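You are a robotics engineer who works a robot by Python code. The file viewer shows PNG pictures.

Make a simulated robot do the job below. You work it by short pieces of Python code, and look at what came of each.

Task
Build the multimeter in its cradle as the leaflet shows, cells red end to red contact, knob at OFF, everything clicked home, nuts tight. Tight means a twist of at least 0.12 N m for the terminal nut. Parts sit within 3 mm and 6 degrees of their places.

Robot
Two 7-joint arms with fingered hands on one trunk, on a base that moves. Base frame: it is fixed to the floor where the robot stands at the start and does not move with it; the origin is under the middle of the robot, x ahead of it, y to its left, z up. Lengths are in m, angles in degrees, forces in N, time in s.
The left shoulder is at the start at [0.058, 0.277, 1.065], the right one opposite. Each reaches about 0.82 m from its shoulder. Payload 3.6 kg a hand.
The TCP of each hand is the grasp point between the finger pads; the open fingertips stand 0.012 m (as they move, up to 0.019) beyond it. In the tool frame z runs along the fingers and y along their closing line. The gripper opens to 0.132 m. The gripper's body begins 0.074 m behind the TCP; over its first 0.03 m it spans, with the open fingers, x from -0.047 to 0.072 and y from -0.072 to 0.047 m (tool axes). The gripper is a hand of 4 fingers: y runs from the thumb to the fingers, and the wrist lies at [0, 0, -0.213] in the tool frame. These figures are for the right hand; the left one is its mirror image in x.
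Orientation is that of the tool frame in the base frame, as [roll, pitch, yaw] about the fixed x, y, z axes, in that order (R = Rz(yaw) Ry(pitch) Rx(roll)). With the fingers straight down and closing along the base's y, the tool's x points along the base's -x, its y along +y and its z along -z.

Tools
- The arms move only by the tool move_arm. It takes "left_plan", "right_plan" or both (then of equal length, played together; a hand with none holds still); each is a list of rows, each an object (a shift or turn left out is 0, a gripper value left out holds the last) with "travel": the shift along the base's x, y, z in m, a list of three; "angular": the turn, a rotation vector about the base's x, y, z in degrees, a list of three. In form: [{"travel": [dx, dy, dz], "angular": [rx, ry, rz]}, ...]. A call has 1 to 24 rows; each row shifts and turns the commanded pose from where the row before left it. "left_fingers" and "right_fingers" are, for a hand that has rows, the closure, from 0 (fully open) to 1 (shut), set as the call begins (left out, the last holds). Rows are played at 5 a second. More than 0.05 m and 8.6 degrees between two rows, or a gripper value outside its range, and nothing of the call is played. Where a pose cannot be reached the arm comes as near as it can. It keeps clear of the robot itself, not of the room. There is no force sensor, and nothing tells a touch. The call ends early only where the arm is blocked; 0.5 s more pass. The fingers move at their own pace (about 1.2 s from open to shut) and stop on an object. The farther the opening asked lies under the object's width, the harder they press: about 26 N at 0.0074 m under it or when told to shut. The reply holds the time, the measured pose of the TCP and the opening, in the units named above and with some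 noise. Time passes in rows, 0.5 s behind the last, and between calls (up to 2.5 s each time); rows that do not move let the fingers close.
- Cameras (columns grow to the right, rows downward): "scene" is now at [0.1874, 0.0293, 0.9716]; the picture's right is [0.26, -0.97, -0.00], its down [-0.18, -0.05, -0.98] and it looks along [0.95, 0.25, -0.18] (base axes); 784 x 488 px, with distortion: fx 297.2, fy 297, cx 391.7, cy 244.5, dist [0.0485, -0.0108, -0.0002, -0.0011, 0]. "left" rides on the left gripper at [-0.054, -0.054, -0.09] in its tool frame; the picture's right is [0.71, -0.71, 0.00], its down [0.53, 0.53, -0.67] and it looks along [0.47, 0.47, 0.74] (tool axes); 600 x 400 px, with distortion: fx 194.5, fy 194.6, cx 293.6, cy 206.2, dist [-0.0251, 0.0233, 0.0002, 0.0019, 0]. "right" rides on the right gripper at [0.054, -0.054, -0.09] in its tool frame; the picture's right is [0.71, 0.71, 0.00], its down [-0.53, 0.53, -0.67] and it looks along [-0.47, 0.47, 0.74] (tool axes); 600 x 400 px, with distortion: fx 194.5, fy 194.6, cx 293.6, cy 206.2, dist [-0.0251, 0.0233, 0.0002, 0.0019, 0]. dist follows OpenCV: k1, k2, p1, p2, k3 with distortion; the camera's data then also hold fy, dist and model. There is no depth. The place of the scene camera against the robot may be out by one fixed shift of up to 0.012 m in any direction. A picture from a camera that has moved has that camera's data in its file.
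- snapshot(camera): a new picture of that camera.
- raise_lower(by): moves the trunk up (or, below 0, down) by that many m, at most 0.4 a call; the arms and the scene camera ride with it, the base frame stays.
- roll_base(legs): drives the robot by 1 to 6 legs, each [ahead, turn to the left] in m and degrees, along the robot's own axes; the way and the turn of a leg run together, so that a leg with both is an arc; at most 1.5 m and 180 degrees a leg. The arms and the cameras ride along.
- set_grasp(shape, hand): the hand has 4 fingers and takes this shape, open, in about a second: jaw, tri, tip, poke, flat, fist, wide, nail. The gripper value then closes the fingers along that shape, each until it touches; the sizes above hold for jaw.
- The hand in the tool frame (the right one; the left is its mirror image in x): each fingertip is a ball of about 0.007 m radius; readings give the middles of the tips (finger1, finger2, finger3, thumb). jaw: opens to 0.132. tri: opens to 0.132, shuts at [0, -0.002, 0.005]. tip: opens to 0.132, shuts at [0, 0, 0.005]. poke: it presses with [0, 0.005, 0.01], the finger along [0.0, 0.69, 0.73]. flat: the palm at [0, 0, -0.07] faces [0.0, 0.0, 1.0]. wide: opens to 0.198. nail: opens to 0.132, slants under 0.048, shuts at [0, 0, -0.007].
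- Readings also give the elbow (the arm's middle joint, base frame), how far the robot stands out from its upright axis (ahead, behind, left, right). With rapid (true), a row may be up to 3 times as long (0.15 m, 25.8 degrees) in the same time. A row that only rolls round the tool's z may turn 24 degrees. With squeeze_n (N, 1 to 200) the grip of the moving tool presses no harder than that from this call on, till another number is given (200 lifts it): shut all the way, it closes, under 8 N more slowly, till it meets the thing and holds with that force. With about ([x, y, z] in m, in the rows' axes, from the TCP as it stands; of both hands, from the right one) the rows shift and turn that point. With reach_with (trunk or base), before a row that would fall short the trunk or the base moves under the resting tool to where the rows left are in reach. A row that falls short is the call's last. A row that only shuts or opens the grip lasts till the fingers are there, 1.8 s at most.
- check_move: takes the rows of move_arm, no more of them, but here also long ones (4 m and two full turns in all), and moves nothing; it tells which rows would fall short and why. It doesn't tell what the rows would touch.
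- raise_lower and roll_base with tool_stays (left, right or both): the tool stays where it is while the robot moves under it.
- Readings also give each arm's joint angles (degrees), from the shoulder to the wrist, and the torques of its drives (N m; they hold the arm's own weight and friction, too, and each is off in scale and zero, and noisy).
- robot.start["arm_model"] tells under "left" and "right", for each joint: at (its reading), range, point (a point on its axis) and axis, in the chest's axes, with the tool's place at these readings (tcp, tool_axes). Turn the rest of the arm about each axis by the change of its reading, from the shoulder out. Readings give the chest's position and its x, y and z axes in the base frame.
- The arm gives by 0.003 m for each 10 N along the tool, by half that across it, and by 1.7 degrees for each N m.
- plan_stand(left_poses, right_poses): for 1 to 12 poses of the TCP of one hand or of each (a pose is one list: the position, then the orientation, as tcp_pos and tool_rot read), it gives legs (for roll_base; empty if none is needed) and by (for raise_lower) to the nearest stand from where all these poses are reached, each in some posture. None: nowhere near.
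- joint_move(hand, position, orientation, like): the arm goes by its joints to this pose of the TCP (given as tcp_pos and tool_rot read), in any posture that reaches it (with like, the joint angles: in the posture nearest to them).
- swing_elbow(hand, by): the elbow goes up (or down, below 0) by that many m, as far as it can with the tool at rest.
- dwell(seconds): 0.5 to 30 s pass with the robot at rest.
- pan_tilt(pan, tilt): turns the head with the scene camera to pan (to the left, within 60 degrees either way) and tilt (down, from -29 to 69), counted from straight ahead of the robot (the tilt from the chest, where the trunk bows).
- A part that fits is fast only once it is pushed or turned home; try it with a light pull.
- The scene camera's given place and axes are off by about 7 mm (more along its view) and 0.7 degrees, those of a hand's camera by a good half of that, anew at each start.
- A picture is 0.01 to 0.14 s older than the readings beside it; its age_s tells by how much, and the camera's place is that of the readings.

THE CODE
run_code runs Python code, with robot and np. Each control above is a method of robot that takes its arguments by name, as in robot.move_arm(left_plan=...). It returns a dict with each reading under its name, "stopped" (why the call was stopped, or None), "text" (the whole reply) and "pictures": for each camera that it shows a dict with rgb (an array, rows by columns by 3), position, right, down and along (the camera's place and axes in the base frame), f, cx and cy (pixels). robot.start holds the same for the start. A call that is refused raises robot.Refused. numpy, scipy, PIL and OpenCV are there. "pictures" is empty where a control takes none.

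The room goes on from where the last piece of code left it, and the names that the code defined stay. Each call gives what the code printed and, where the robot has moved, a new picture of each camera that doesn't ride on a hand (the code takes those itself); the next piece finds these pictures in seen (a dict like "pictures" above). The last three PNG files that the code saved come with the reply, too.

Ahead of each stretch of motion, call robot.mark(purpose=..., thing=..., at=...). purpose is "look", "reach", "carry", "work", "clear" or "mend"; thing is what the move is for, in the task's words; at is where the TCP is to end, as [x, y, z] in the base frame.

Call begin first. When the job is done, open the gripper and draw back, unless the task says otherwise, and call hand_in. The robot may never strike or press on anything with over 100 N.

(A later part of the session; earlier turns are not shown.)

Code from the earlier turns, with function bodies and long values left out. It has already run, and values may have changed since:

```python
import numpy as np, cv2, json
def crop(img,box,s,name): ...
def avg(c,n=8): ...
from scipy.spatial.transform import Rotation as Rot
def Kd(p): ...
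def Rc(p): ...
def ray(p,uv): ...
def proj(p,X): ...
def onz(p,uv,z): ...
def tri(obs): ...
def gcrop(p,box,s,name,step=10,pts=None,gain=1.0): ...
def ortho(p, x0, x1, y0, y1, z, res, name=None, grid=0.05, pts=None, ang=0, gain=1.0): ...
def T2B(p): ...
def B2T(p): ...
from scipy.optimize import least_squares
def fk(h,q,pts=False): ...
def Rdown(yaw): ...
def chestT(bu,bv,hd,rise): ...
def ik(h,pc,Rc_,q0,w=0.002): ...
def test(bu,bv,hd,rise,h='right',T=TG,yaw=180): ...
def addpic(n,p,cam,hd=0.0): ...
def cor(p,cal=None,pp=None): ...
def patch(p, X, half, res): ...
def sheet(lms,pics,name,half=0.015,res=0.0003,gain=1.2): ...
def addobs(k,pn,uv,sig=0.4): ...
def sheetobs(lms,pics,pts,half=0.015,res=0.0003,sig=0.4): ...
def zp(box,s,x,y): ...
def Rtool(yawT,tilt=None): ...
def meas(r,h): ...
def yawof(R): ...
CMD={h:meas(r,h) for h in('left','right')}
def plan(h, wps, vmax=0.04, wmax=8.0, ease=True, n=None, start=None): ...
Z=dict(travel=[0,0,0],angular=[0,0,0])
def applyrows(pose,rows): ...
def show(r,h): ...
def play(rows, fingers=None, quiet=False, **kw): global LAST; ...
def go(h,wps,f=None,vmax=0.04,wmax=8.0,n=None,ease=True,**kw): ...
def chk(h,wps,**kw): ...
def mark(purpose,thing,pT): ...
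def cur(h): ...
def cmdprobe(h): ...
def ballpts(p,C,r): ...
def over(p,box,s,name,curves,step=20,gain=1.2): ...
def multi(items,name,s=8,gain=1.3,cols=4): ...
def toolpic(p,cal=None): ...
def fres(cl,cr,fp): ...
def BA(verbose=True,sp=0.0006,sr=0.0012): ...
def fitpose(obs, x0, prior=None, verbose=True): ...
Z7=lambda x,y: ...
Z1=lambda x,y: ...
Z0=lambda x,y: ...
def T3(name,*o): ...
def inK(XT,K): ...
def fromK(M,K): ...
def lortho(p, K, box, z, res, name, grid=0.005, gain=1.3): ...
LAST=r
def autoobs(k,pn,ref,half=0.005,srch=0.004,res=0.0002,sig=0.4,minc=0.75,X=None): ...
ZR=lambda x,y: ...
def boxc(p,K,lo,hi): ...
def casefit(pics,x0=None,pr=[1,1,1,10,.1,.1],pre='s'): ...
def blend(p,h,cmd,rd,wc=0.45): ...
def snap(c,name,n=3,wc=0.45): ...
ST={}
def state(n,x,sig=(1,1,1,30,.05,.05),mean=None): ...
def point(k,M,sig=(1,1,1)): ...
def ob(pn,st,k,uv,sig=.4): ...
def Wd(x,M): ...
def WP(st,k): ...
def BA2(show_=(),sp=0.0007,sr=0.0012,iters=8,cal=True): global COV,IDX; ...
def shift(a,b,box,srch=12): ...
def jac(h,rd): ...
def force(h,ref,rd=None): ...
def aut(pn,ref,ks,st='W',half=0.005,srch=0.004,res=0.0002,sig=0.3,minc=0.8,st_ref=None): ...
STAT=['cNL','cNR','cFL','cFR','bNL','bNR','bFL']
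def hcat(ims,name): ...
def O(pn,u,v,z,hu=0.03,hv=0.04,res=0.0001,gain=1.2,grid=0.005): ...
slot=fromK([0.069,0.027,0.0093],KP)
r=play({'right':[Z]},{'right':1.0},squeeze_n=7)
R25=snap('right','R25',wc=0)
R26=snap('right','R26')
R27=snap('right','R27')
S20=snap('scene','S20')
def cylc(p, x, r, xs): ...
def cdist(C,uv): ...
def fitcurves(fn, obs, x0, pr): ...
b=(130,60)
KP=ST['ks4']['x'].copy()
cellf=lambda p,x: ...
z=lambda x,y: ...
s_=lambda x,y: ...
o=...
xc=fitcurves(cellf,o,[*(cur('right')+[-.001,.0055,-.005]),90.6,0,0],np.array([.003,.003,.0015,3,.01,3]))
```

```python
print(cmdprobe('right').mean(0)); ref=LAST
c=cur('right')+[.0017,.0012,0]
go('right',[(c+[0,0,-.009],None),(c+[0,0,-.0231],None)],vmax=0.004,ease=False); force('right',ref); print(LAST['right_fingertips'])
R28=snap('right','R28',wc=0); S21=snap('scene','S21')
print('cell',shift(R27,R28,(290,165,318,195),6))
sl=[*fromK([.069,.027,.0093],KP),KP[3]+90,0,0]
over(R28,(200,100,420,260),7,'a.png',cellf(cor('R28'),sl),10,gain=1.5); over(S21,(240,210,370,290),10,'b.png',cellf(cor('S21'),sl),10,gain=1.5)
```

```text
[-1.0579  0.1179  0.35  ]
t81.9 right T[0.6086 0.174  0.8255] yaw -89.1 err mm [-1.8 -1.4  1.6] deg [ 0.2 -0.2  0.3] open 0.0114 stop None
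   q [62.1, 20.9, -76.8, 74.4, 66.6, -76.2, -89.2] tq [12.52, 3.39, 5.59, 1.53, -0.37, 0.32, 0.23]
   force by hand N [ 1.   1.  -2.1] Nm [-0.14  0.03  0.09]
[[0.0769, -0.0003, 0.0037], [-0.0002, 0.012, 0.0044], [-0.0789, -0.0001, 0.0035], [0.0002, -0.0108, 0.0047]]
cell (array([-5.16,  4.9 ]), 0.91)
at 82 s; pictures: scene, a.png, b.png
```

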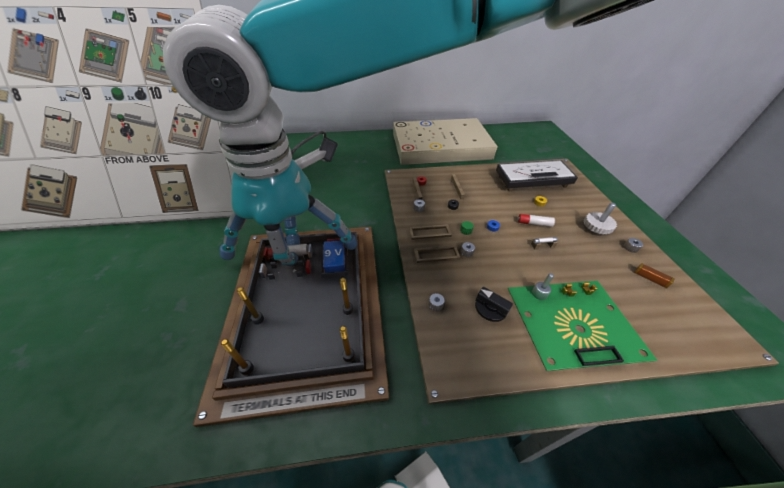

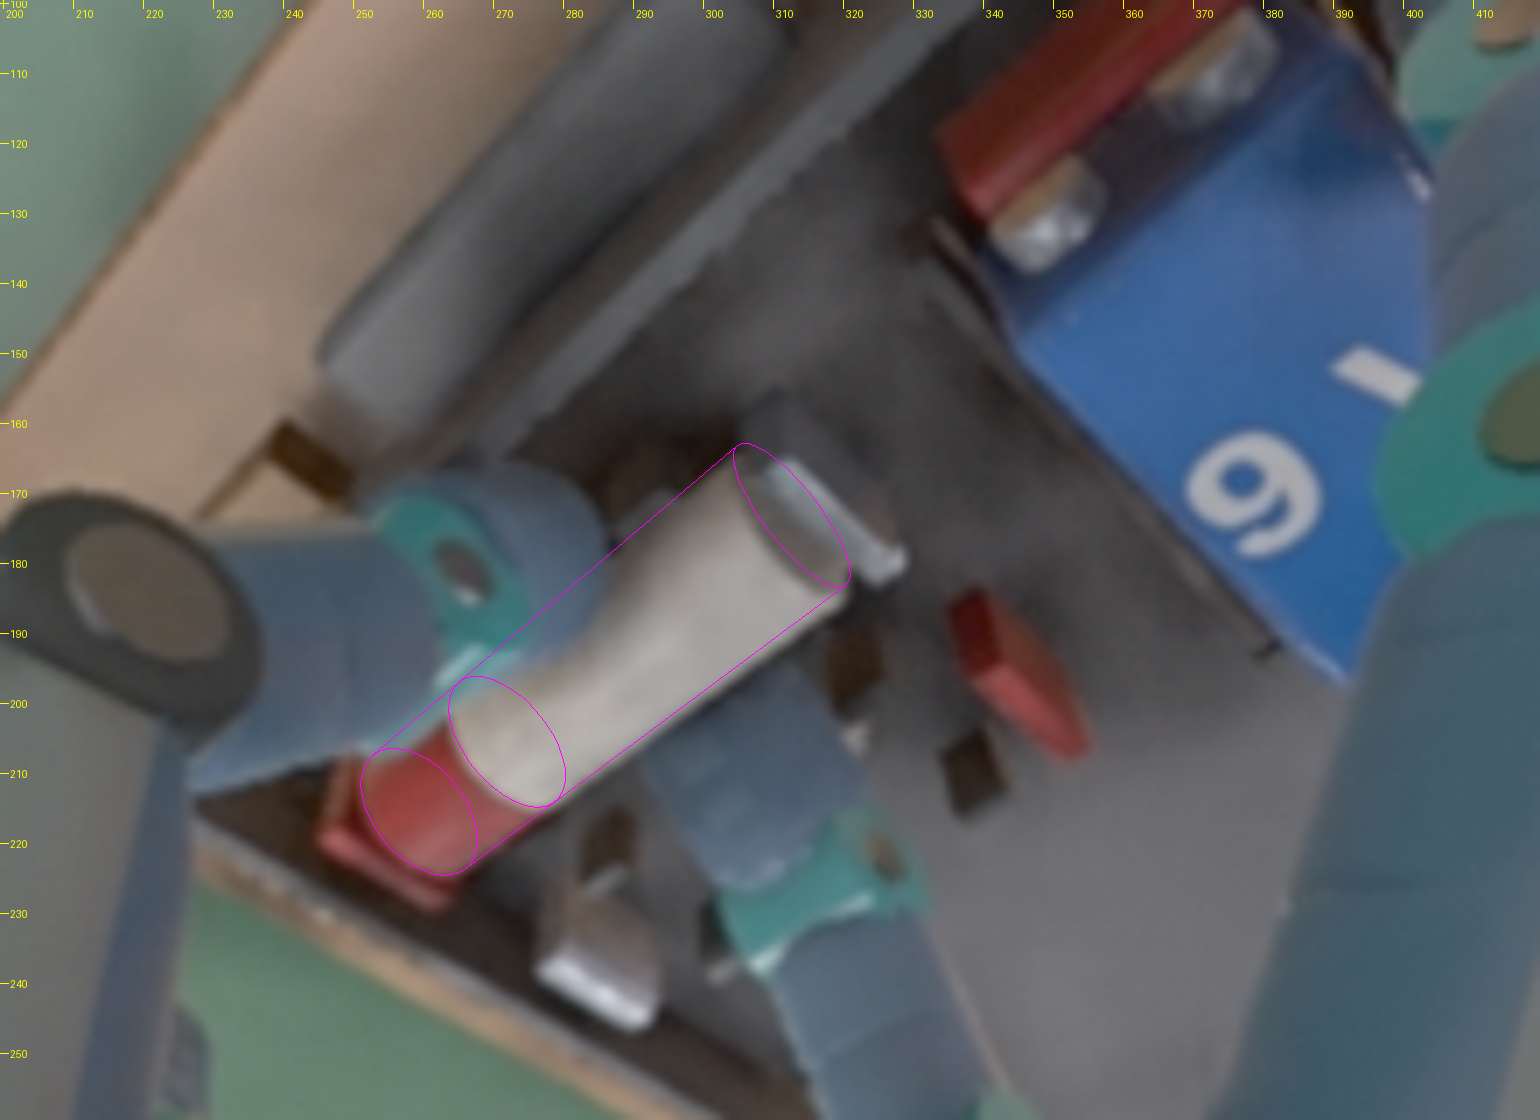

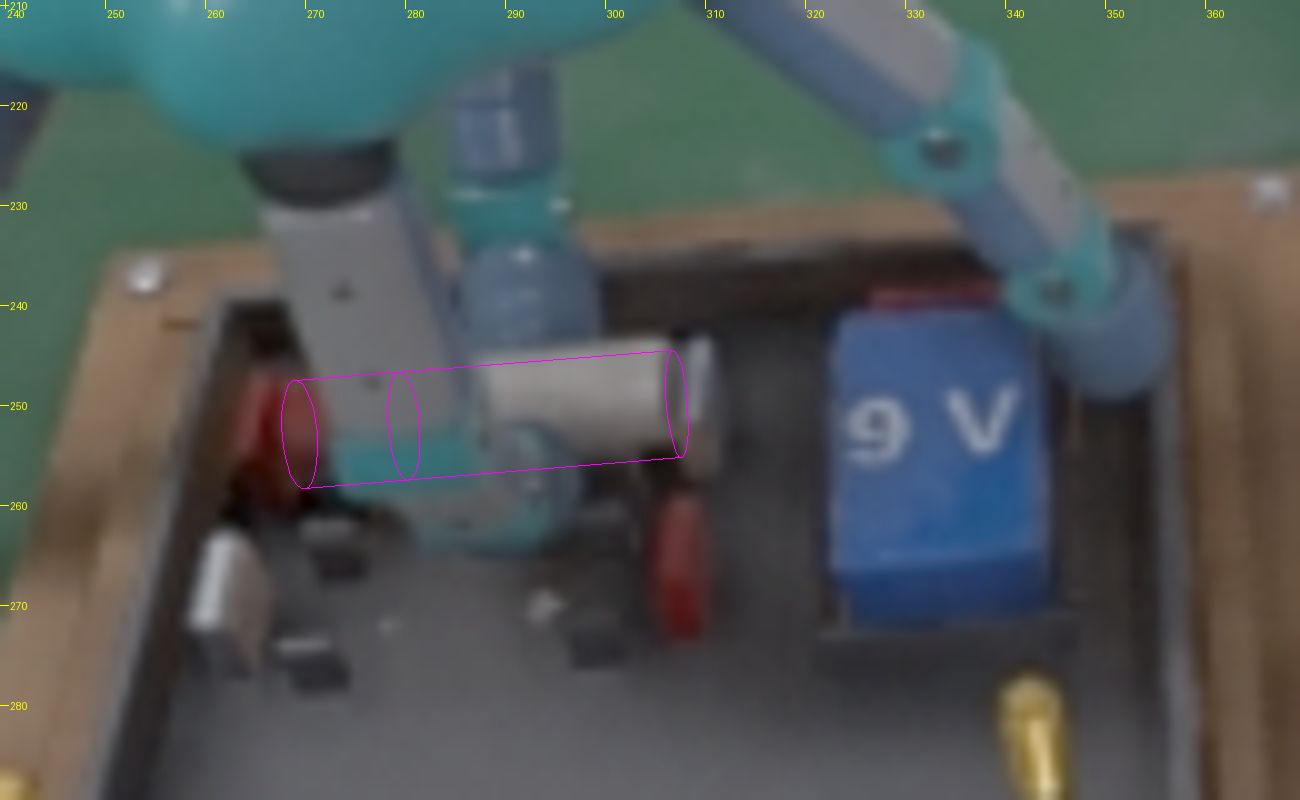

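```python
CMD['right']=(CMD['right'][0]+cmdprobe('right').mean(0)/1000,CMD['right'][1])
def redc(p,box):
    a=p['rgb'][box[1]:box[3],box[0]:box[2]].astype(float); w=np.clip(a[...,0]-a[...,1]-15,0,40); yy,xx=np.mgrid[box[1]:box[3],box[0]:box[2]]; return np.array([(w*xx).sum(),(w*yy).sum()])/w.sum()
c=cur('right'); mark('work','cell',c+[0,0,-.004])
go('right',[(c+[0,0,-.004],None)],n=2); force('right',ref); print(LAST['right_fingertips'])
R29=snap('right','R29',wc=0); S22=snap('scene','S22')
rep=lambda a,b:print('cell',shift(a,b,(258,204,282,224),5),'contact',shift(a,b,(332,182,358,212),6),'cradle',shift(a,b,(226,155,252,174),6))
rep(R28,R29); print('scene cell',shift(S21,S22,(296,240,307,258),4),'case',shift(S21,S22,(256,260,276,280),4))
go('right',[(c+[0,0,.0035],None)],n=3); force('right',ref); print(LAST['right_fingertips'])
R30=snap('right','R30',wc=0); S23=snap('scene','S23')
rep(R28,R30); print('scene cell',shift(S21,S23,(296,240,307,258),4),'case',shift(S21,S23,(256,260,276,280),4))
hcat([gcrop(p,(220,130,380,260),5,'tmp.jpg',20,gain=1.5) for p in(R29,R30)],'a.png')
```

```text
t82.4 right T[0.6097 0.1755 0.8251] yaw -89.1 err mm [ 0.3 -0.1  5. ] deg [ 0.1 -0.2  0.3] open 0.0115 stop None
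   q [62.1, 20.6, -76.9, 73.8, 66.5, -76.0, -89.5] tq [10.48, 3.16, 4.82, 1.01, -0.61, 0.93, 0.23]
   force by hand N [ 2.2  3.6 -8.6] Nm [-0.08  0.05  0.09]
[[0.0769, -0.0003, 0.0037], [-0.0002, 0.012, 0.0044], [-0.0789, -0.0001, 0.0035], [0.0002, -0.0108, 0.0047]]
cell (array([0.37, 0.44]), 0.99) contact (array([0.81, 1.67]), 0.97) cradle (array([0.09, 1.13]), 0.99)
scene cell (array([0.1 , 0.91]), 0.99) case (array([-0.12, -0.15]), 0.99)
t83.3 right T[0.6096 0.1763 0.8275] yaw -89.1 err mm [ 0.2  0.7 -0.1] deg [ 0.3 -0.2  0.3] open 0.0114 stop None
   q [63.0, 21.2, -77.7, 74.5, 67.6, -75.6, -88.9] tq [13.32, 4.06, 6.54, 2.21, -0.18, 0.26, 0.28]
   force by hand N [0.5 0.1 1.7] Nm [-0.04  0.08  0.04]
[[0.0767, 0.0001, 0.0032], [-0.0002, 0.012, 0.0044], [-0.0789, -0.0001, 0.0035], [0.0002, -0.0108, 0.0047]]
cell (array([ 0.49, -0.19]), 0.99) contact (array([ 0.97, -1.53]), 0.97) cradle (array([ 2.23, -1.32]), 0.99)
scene cell (array([-0.91, -1.22]), 0.98) case (array([-0.12, -0.14]), 0.99)
at 83 s; pictures: scene, a.png
```

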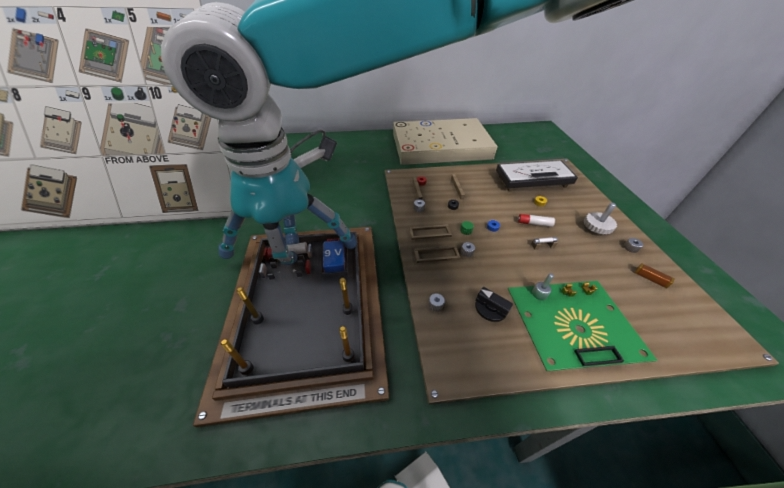

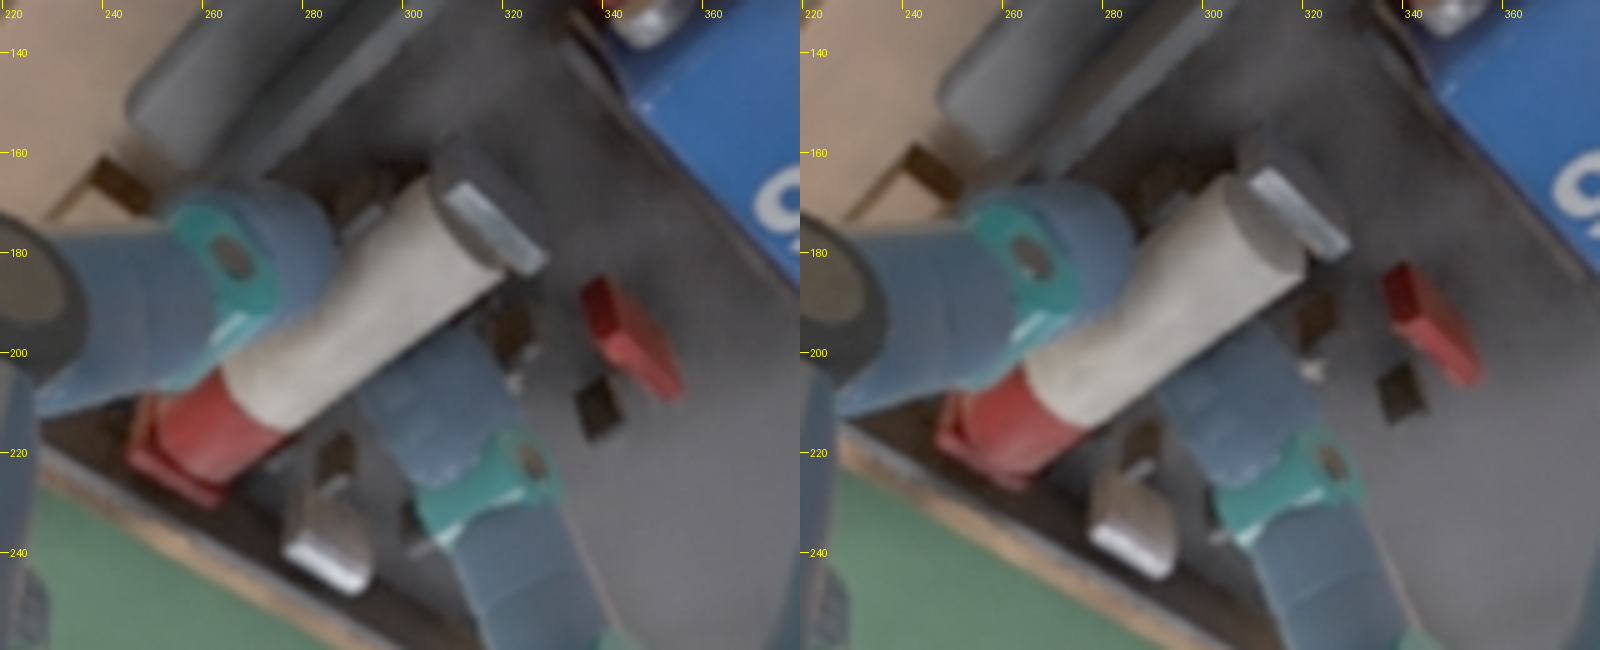

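```python
go('right',[(c+[0,0,-.0008],None)],n=1,quiet=True)
r=play({'right':[Z]},{'right':0.86}); print(r['right_fingertips'])
R31=snap('right','R31',wc=0); S24=snap('scene','S24'); rep(R29,R31)
go('right',[(c+[0,0.0015,.022],None)],n=3,quiet=True)
R32=snap('right','R32'); S25=snap('scene','S25'); print(LAST['right_fingertips'])
over(R32,(200,100,420,260),7,'a.png',cellf(cor('R32'),sl),10,gain=1.5); over(S25,(240,210,370,290),10,'b.png',cellf(cor('S25'),sl),10,gain=1.5)
```

```text
t84.9 right T[0.6086 0.1767 0.825 ] yaw -89.1 err mm [-0.8  1.1  1.7] deg [ 0.2 -0.2  0.3] open 0.0192 stop None
   q [62.8, 20.8, -77.8, 73.8, 67.4, -75.3, -89.2] tq [12.95, 4.3, 5.79, 1.54, -0.6, 0.36, 0.28]
[[0.0779, 0.0005, 0.0022], [0.0005, 0.0164, 0.0046], [-0.0789, -0.0001, 0.0035], [-0.0008, -0.0106, 0.0034]]
cell (array([2.3 , 0.54]), 0.97) contact (array([ 1.38, -0.8 ]), 0.95) cradle (array([ 1.69, -0.71]), 0.99)
[[0.0884, 0.0003, -0.002], [0.0005, 0.0164, 0.0046], [-0.0889, -0.0004, -0.0038], [-0.0002, -0.0159, 0.0048]]
at 86 s; pictures: scene, a.png, b.png
```

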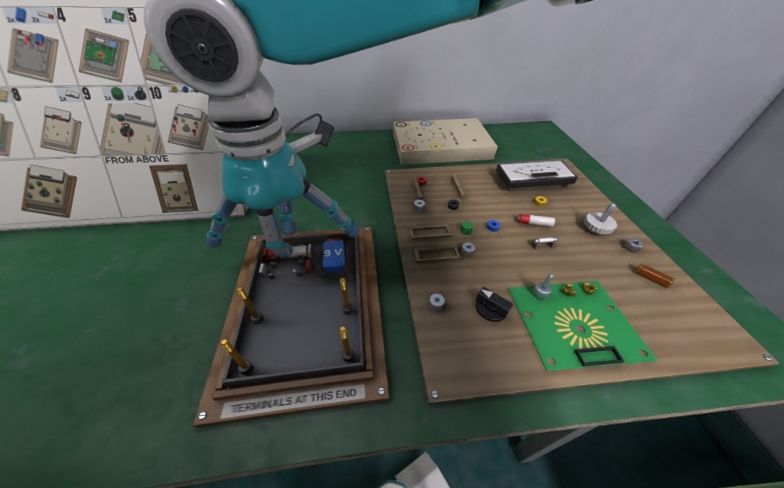

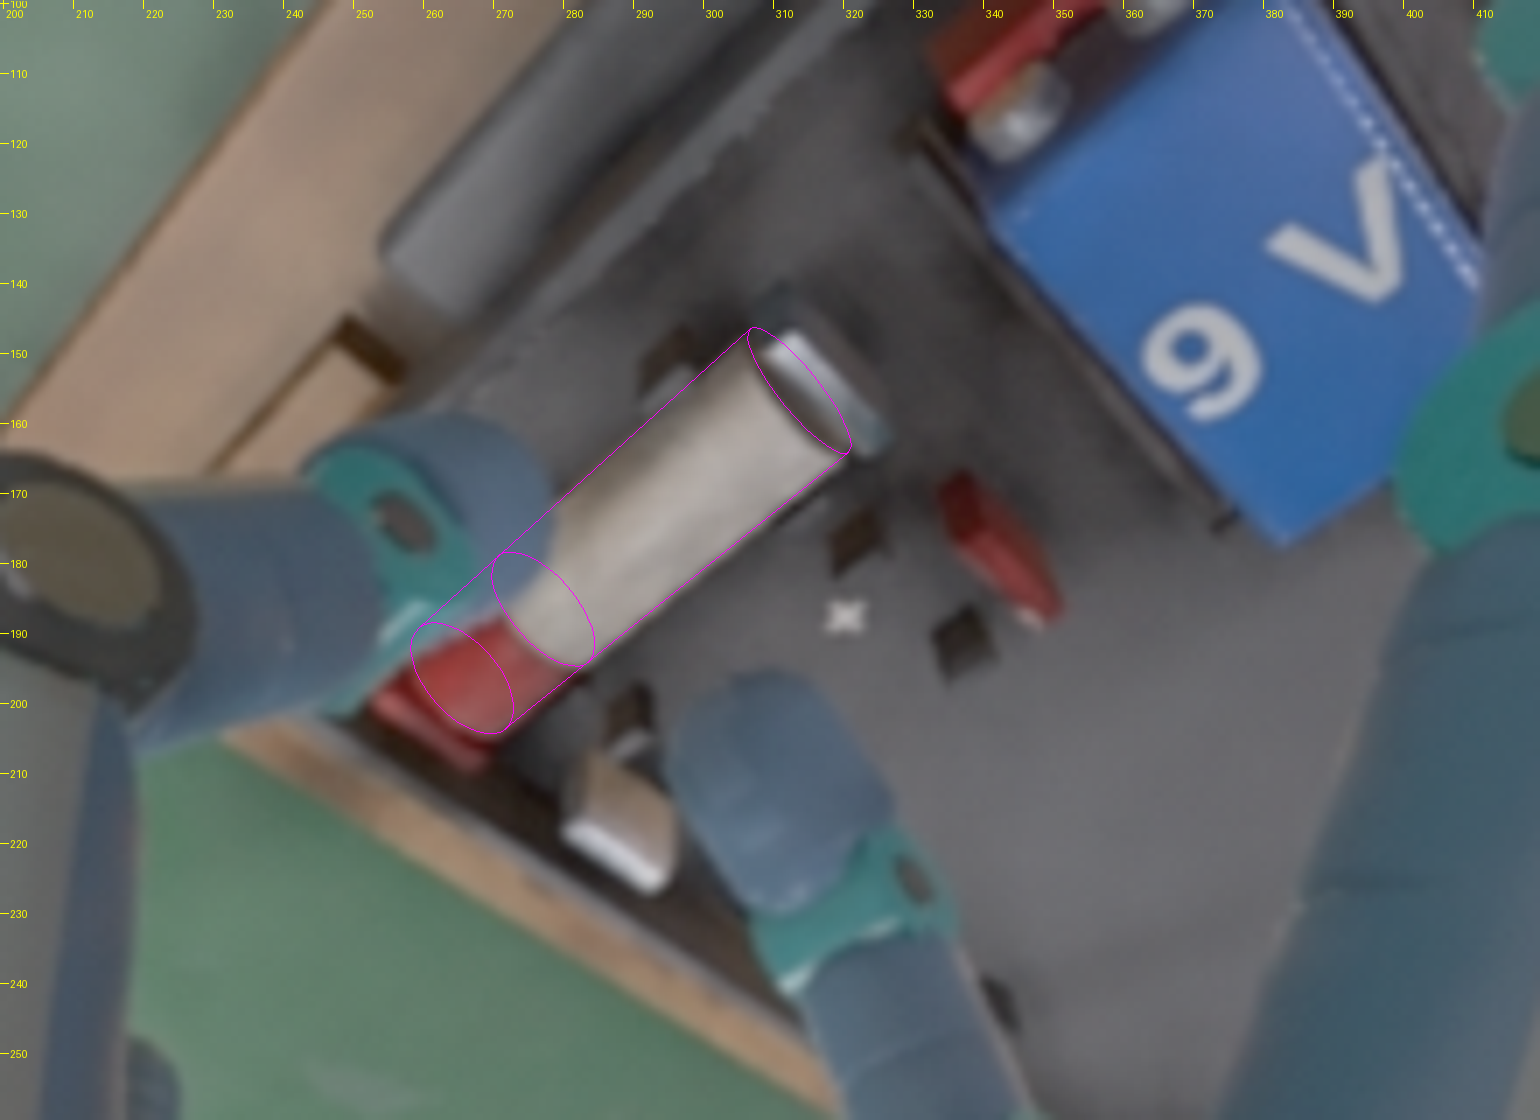

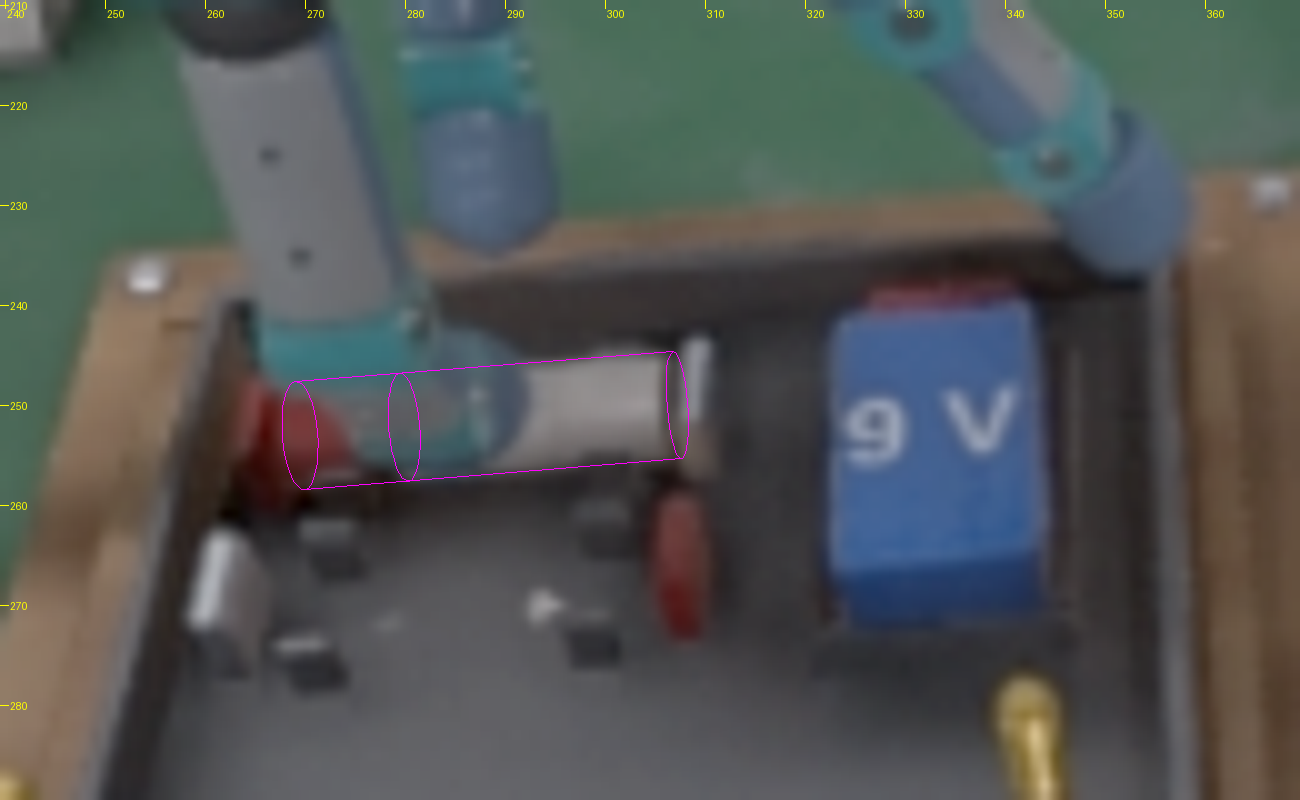

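```python
r=play({'right':[Z]},{'right':1.0},squeeze_n=200); ref=r
c2=np.array([slot[0]+0.0007,c[1]+0.0005,0.8395])
go('right',[(c2,None),(c2+[0,-0.0008,-.011],None)],vmax=0.004,ease=False); force('right',ref); print(LAST['right_fingertips'])
R33=snap('right','R33',wc=0); S26=snap('scene','S26')
print('scene cell',shift(S25,S26,(298,240,307,258),4),'case',shift(S25,S26,(256,260,276,280),4))
over(R33,(200,100,420,260),7,'a.png',cellf(cor('R33'),sl),10,gain=1.5); over(S26,(240,210,370,290),10,'b.png',cellf(cor('S26'),sl),10,gain=1.5)
```

```text
t87.3 right T[0.61   0.1768 0.8459] yaw -89.1 err mm [ 0.6 -0.2 -0.2] deg [ 0.3 -0.2  0.3] open 0.0 stop None
   q [64.2, 22.2, -76.7, 76.8, 68.4, -77.4, -88.0] tq [12.87, 3.7, 6.2, 2.25, -0.1, 0.17, 0.25]
t88.7 right T[0.6072 0.1769 0.8361] yaw -88.9 err mm [-1.2  1.6  7.6] deg [ 0.6  -0.19  0.5 ] open 0.0 stop None
   q [63.4, 21.5, -77.1, 75.5, 67.7, -76.3, -88.5] tq [6.68, 4.23, 1.79, 0.02, -0.67, 0.43, 0.25]
   force by hand N [  2.5   1.5 -17.7] Nm [ 0.01 -0.05  0.  ]
[[0.0789, 0.0004, 0.0025], [-0.0004, 0.0018, 0.0039], [-0.0814, 0.0006, 0.0023], [-0.0003, -0.003, 0.0043]]
scene cell (array([ 0.02, -0.07]), 0.99) case (array([-0.04, -0.1 ]), 0.99)
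at 89 s; pictures: scene, a.png, b.png
```

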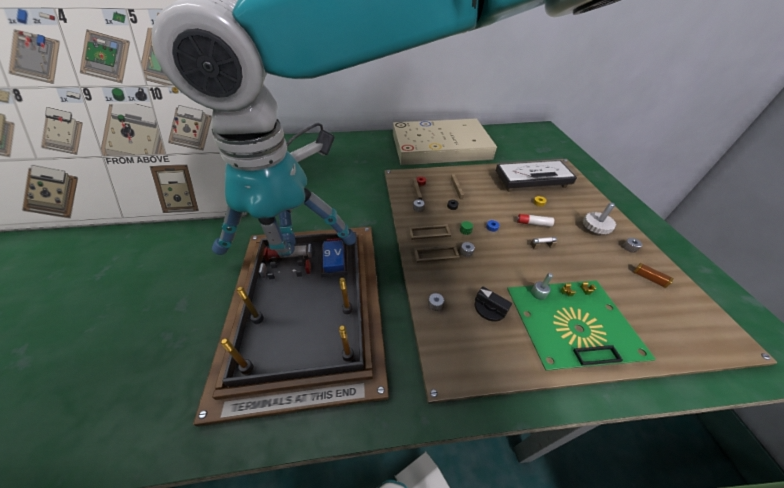

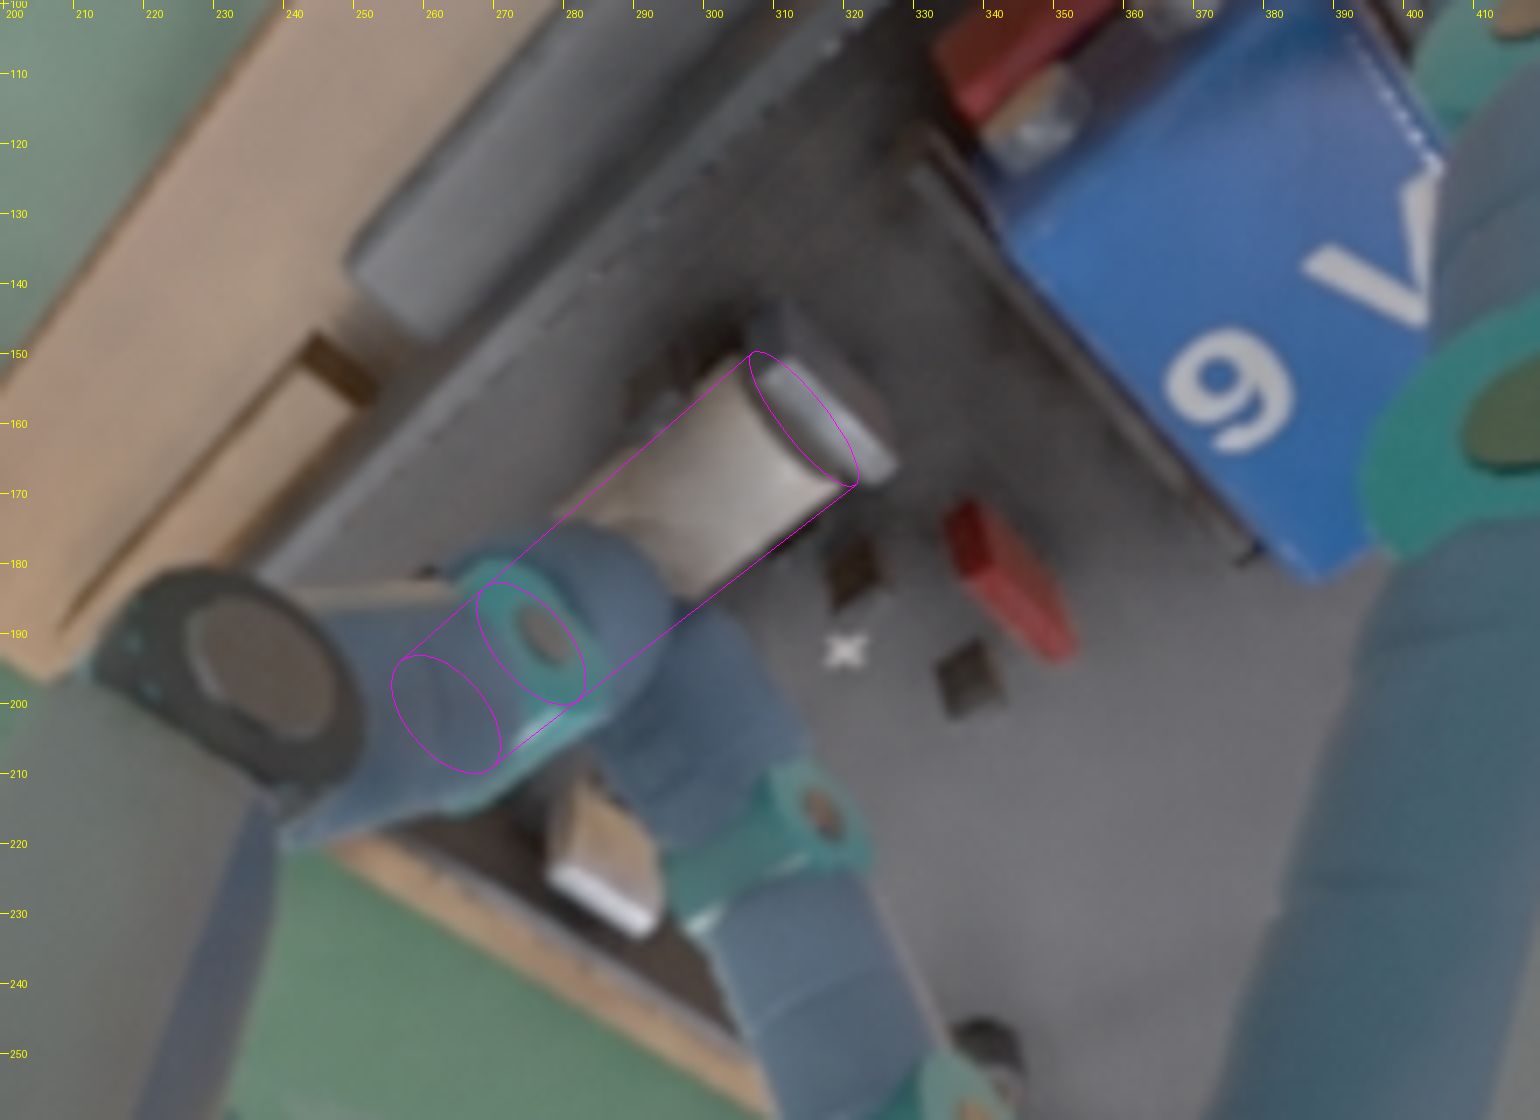

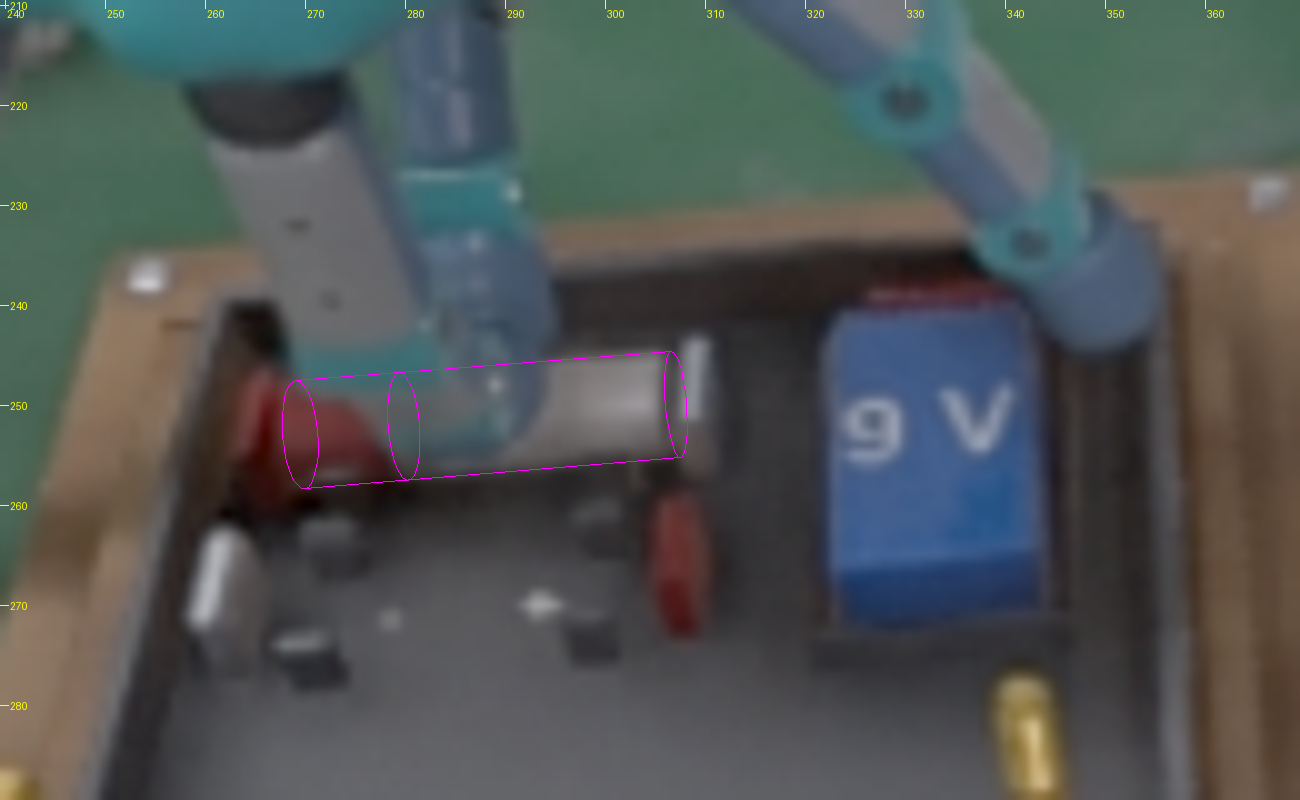

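```python
mark('clear','cell',[c2[0],c2[1],0.885])
go('right',[(c2+[0,0,.045],None)],vmax=0.025,quiet=True)
R34=snap('right','R34')
d1=np.array([np.cos(np.radians(73)),np.sin(np.radians(73)),0]); g1=np.array([0.6425,-0.185,0.8175])+0.0055*d1
mark('reach','second cell',g1)
go('right',[([0.625,0.02,0.895],-8),(g1+[0,0,0.047],Rtool(253))],f=0.82)
R35=snap('right','R35'); S27=snap('scene','S27'); print(LAST['right_fingertips'])
print(aut('S27','S18',STAT+['qC','qNL','qNR']))
BA2()
hcat([O('R35',.64,-.185,.8135),O('S27',.64,-.185,.8135)],'a.png')
gcrop(R35,(0,0,600,400),2.5,'b.png',50,gain=1.1)
lortho(cor('R34'),KP,(0.02,0.1,-0.07,0.07),0.0186,0.0001,'c.png')
```

```text
t92.8 right T[ 0.6444 -0.1813  0.8632] yaw -107.1 err mm [ 0.3 -1.6 -1.3] deg [ 0.51 -0.05 -0.1 ] open 0.0233 stop None
   q [40.7, 82.0, -71.4, 116.1, 71.7, -61.3, -89.9] tq [6.8, 9.3, 5.58, 1.69, -0.12, 0.15, 0.25]
[[0.0951, 0.0003, -0.0087], [-0.0008, 0.0175, 0.0055], [-0.0962, 0.0003, -0.0094], [-0.0006, -0.0185, 0.0053]]
{'cNL': [-0.1, 0.1], 'cNR': [-0.1, 0.2], 'cFL': [0.5, 0.3], 'cFR': [-0.5, 0.1], 'bNL': [-0.0, 0.0], 'bNR': [-0.0, -0.3], 'bFL': [-0.8, -0.1], 'qC': [-0.1, -0.0], 'qNL': [-0.1, -0.1], 'qNR': [-0.2, -0.1]}
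at 93 s; pictures: scene, a.png, b.png, c.png
```

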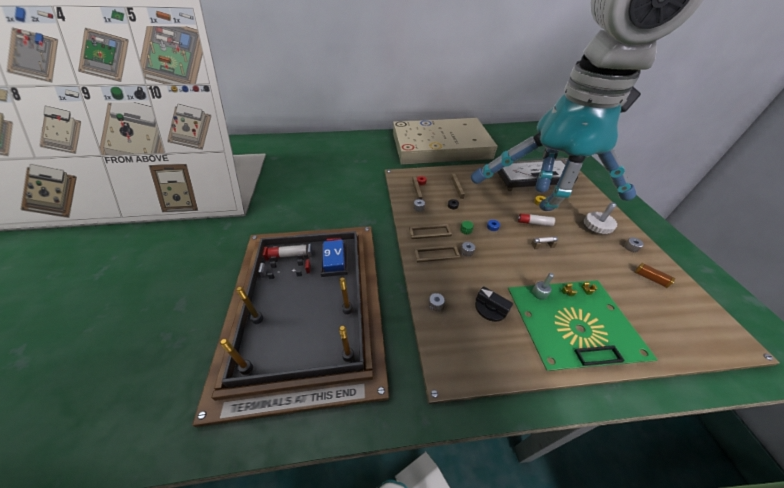

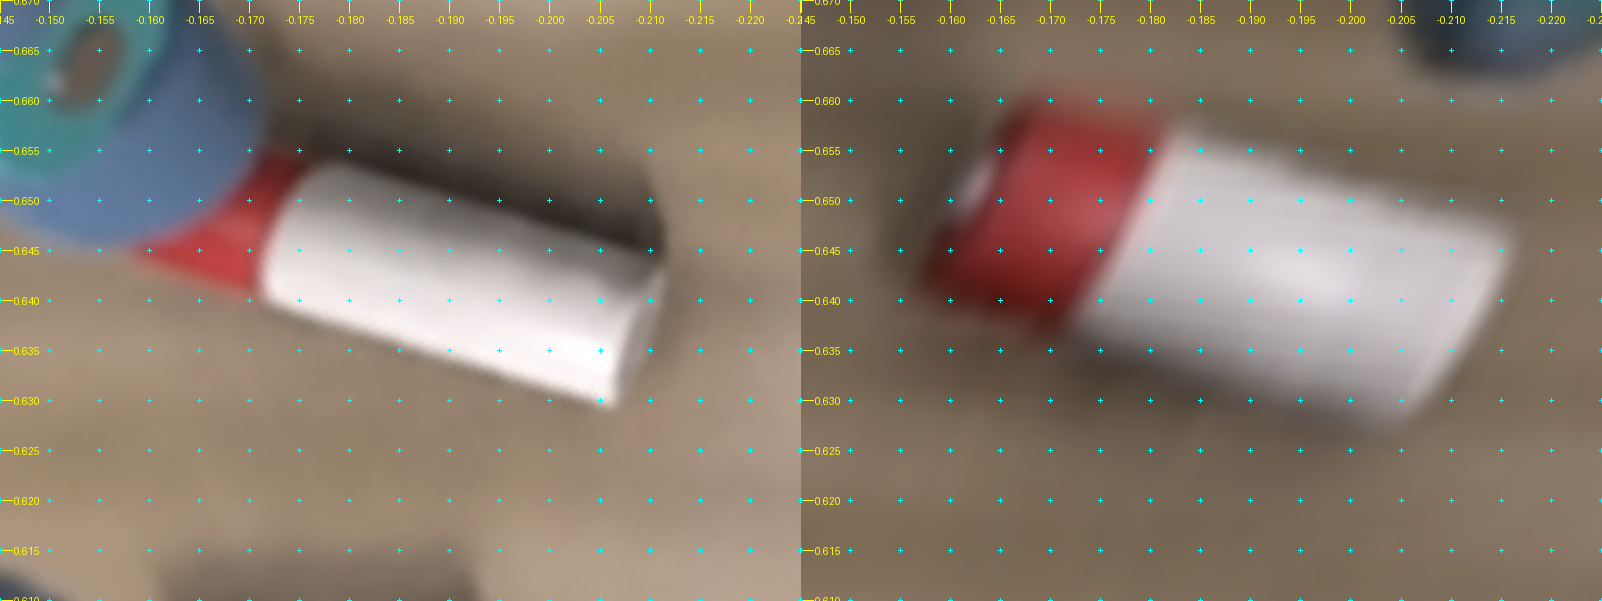

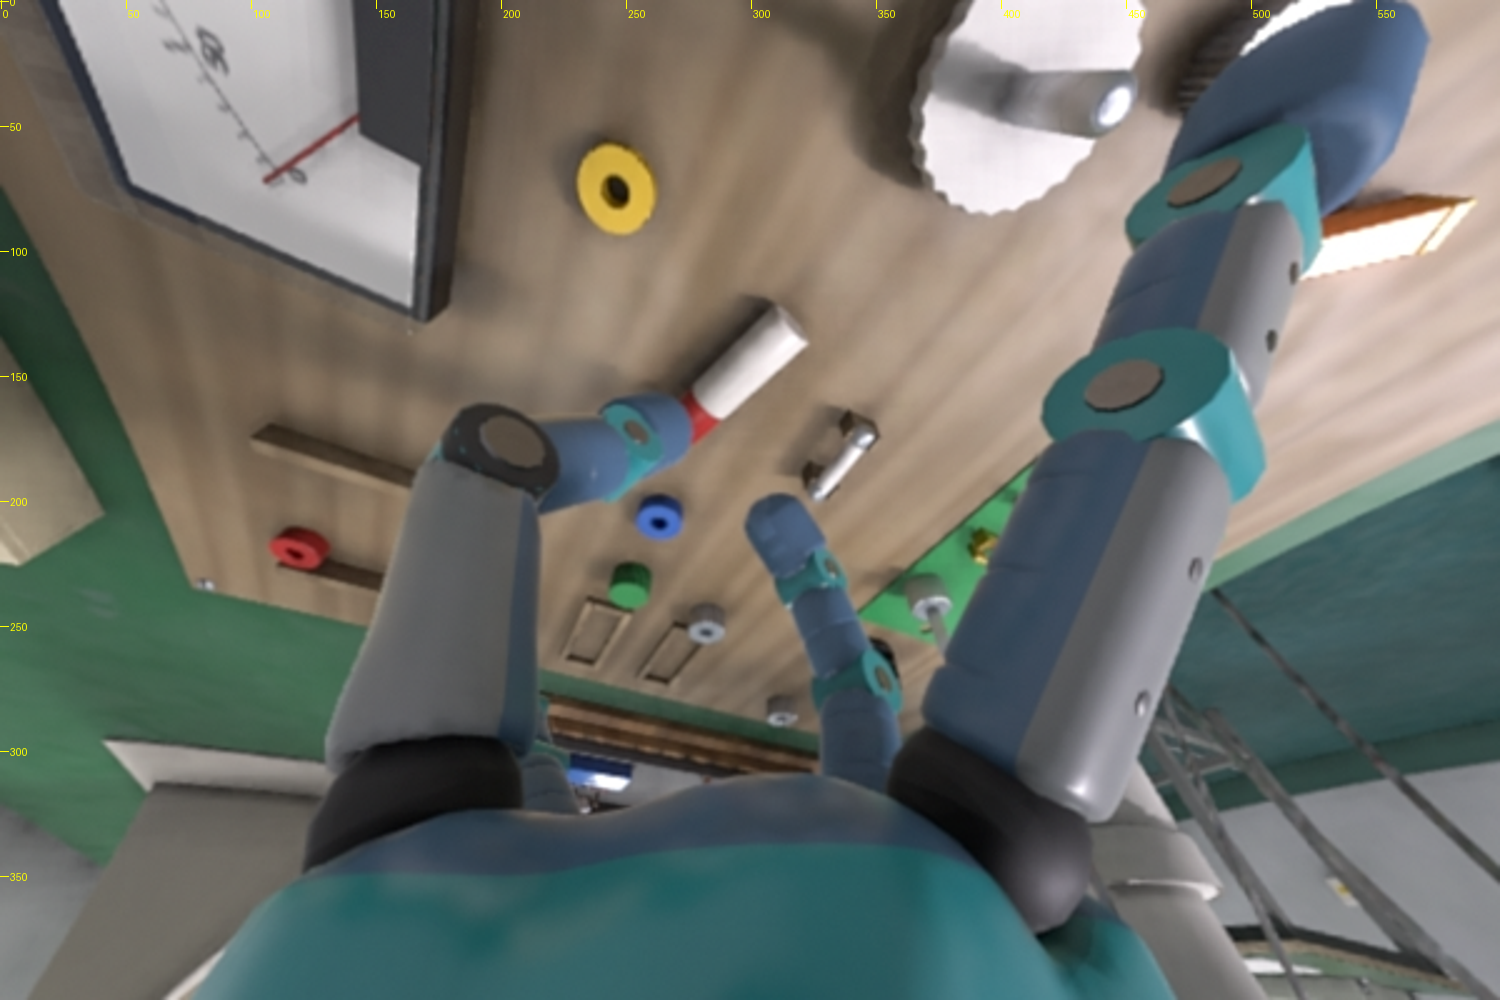

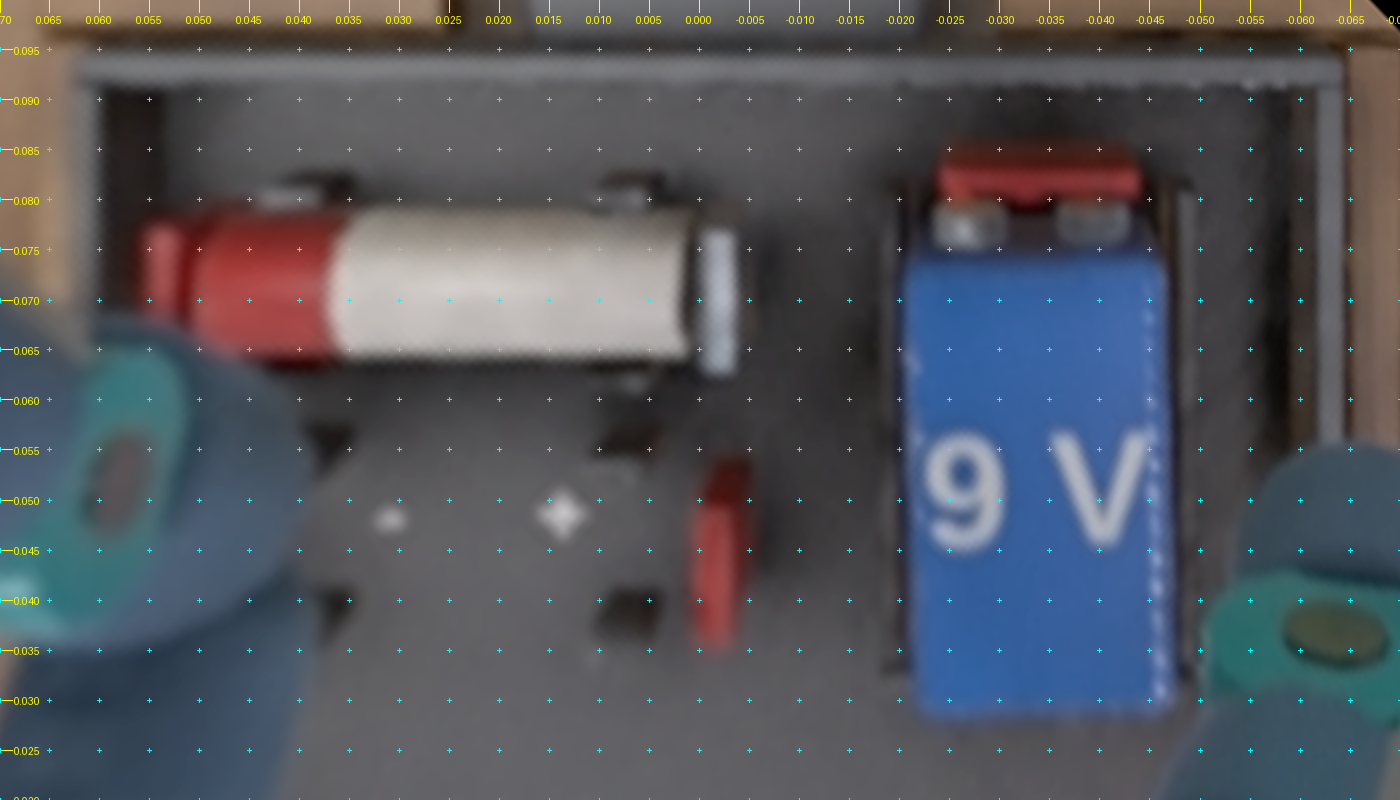

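```python
hcat([O('R35',.615,-.265,.825,.035,.04),O('S27',.615,-.265,.825,.035,.04)],'a.png')
hcat([O('R35',.615,-.265,.854,.035,.04),O('R22',.615,-.265,.825,.035,.04)],'b.png')
gcrop(R35,(350,0,480,100),10,'c.png',10,gain=0.8)
```

```text
at 93 s; pictures: a.png, b.png, c.png
```

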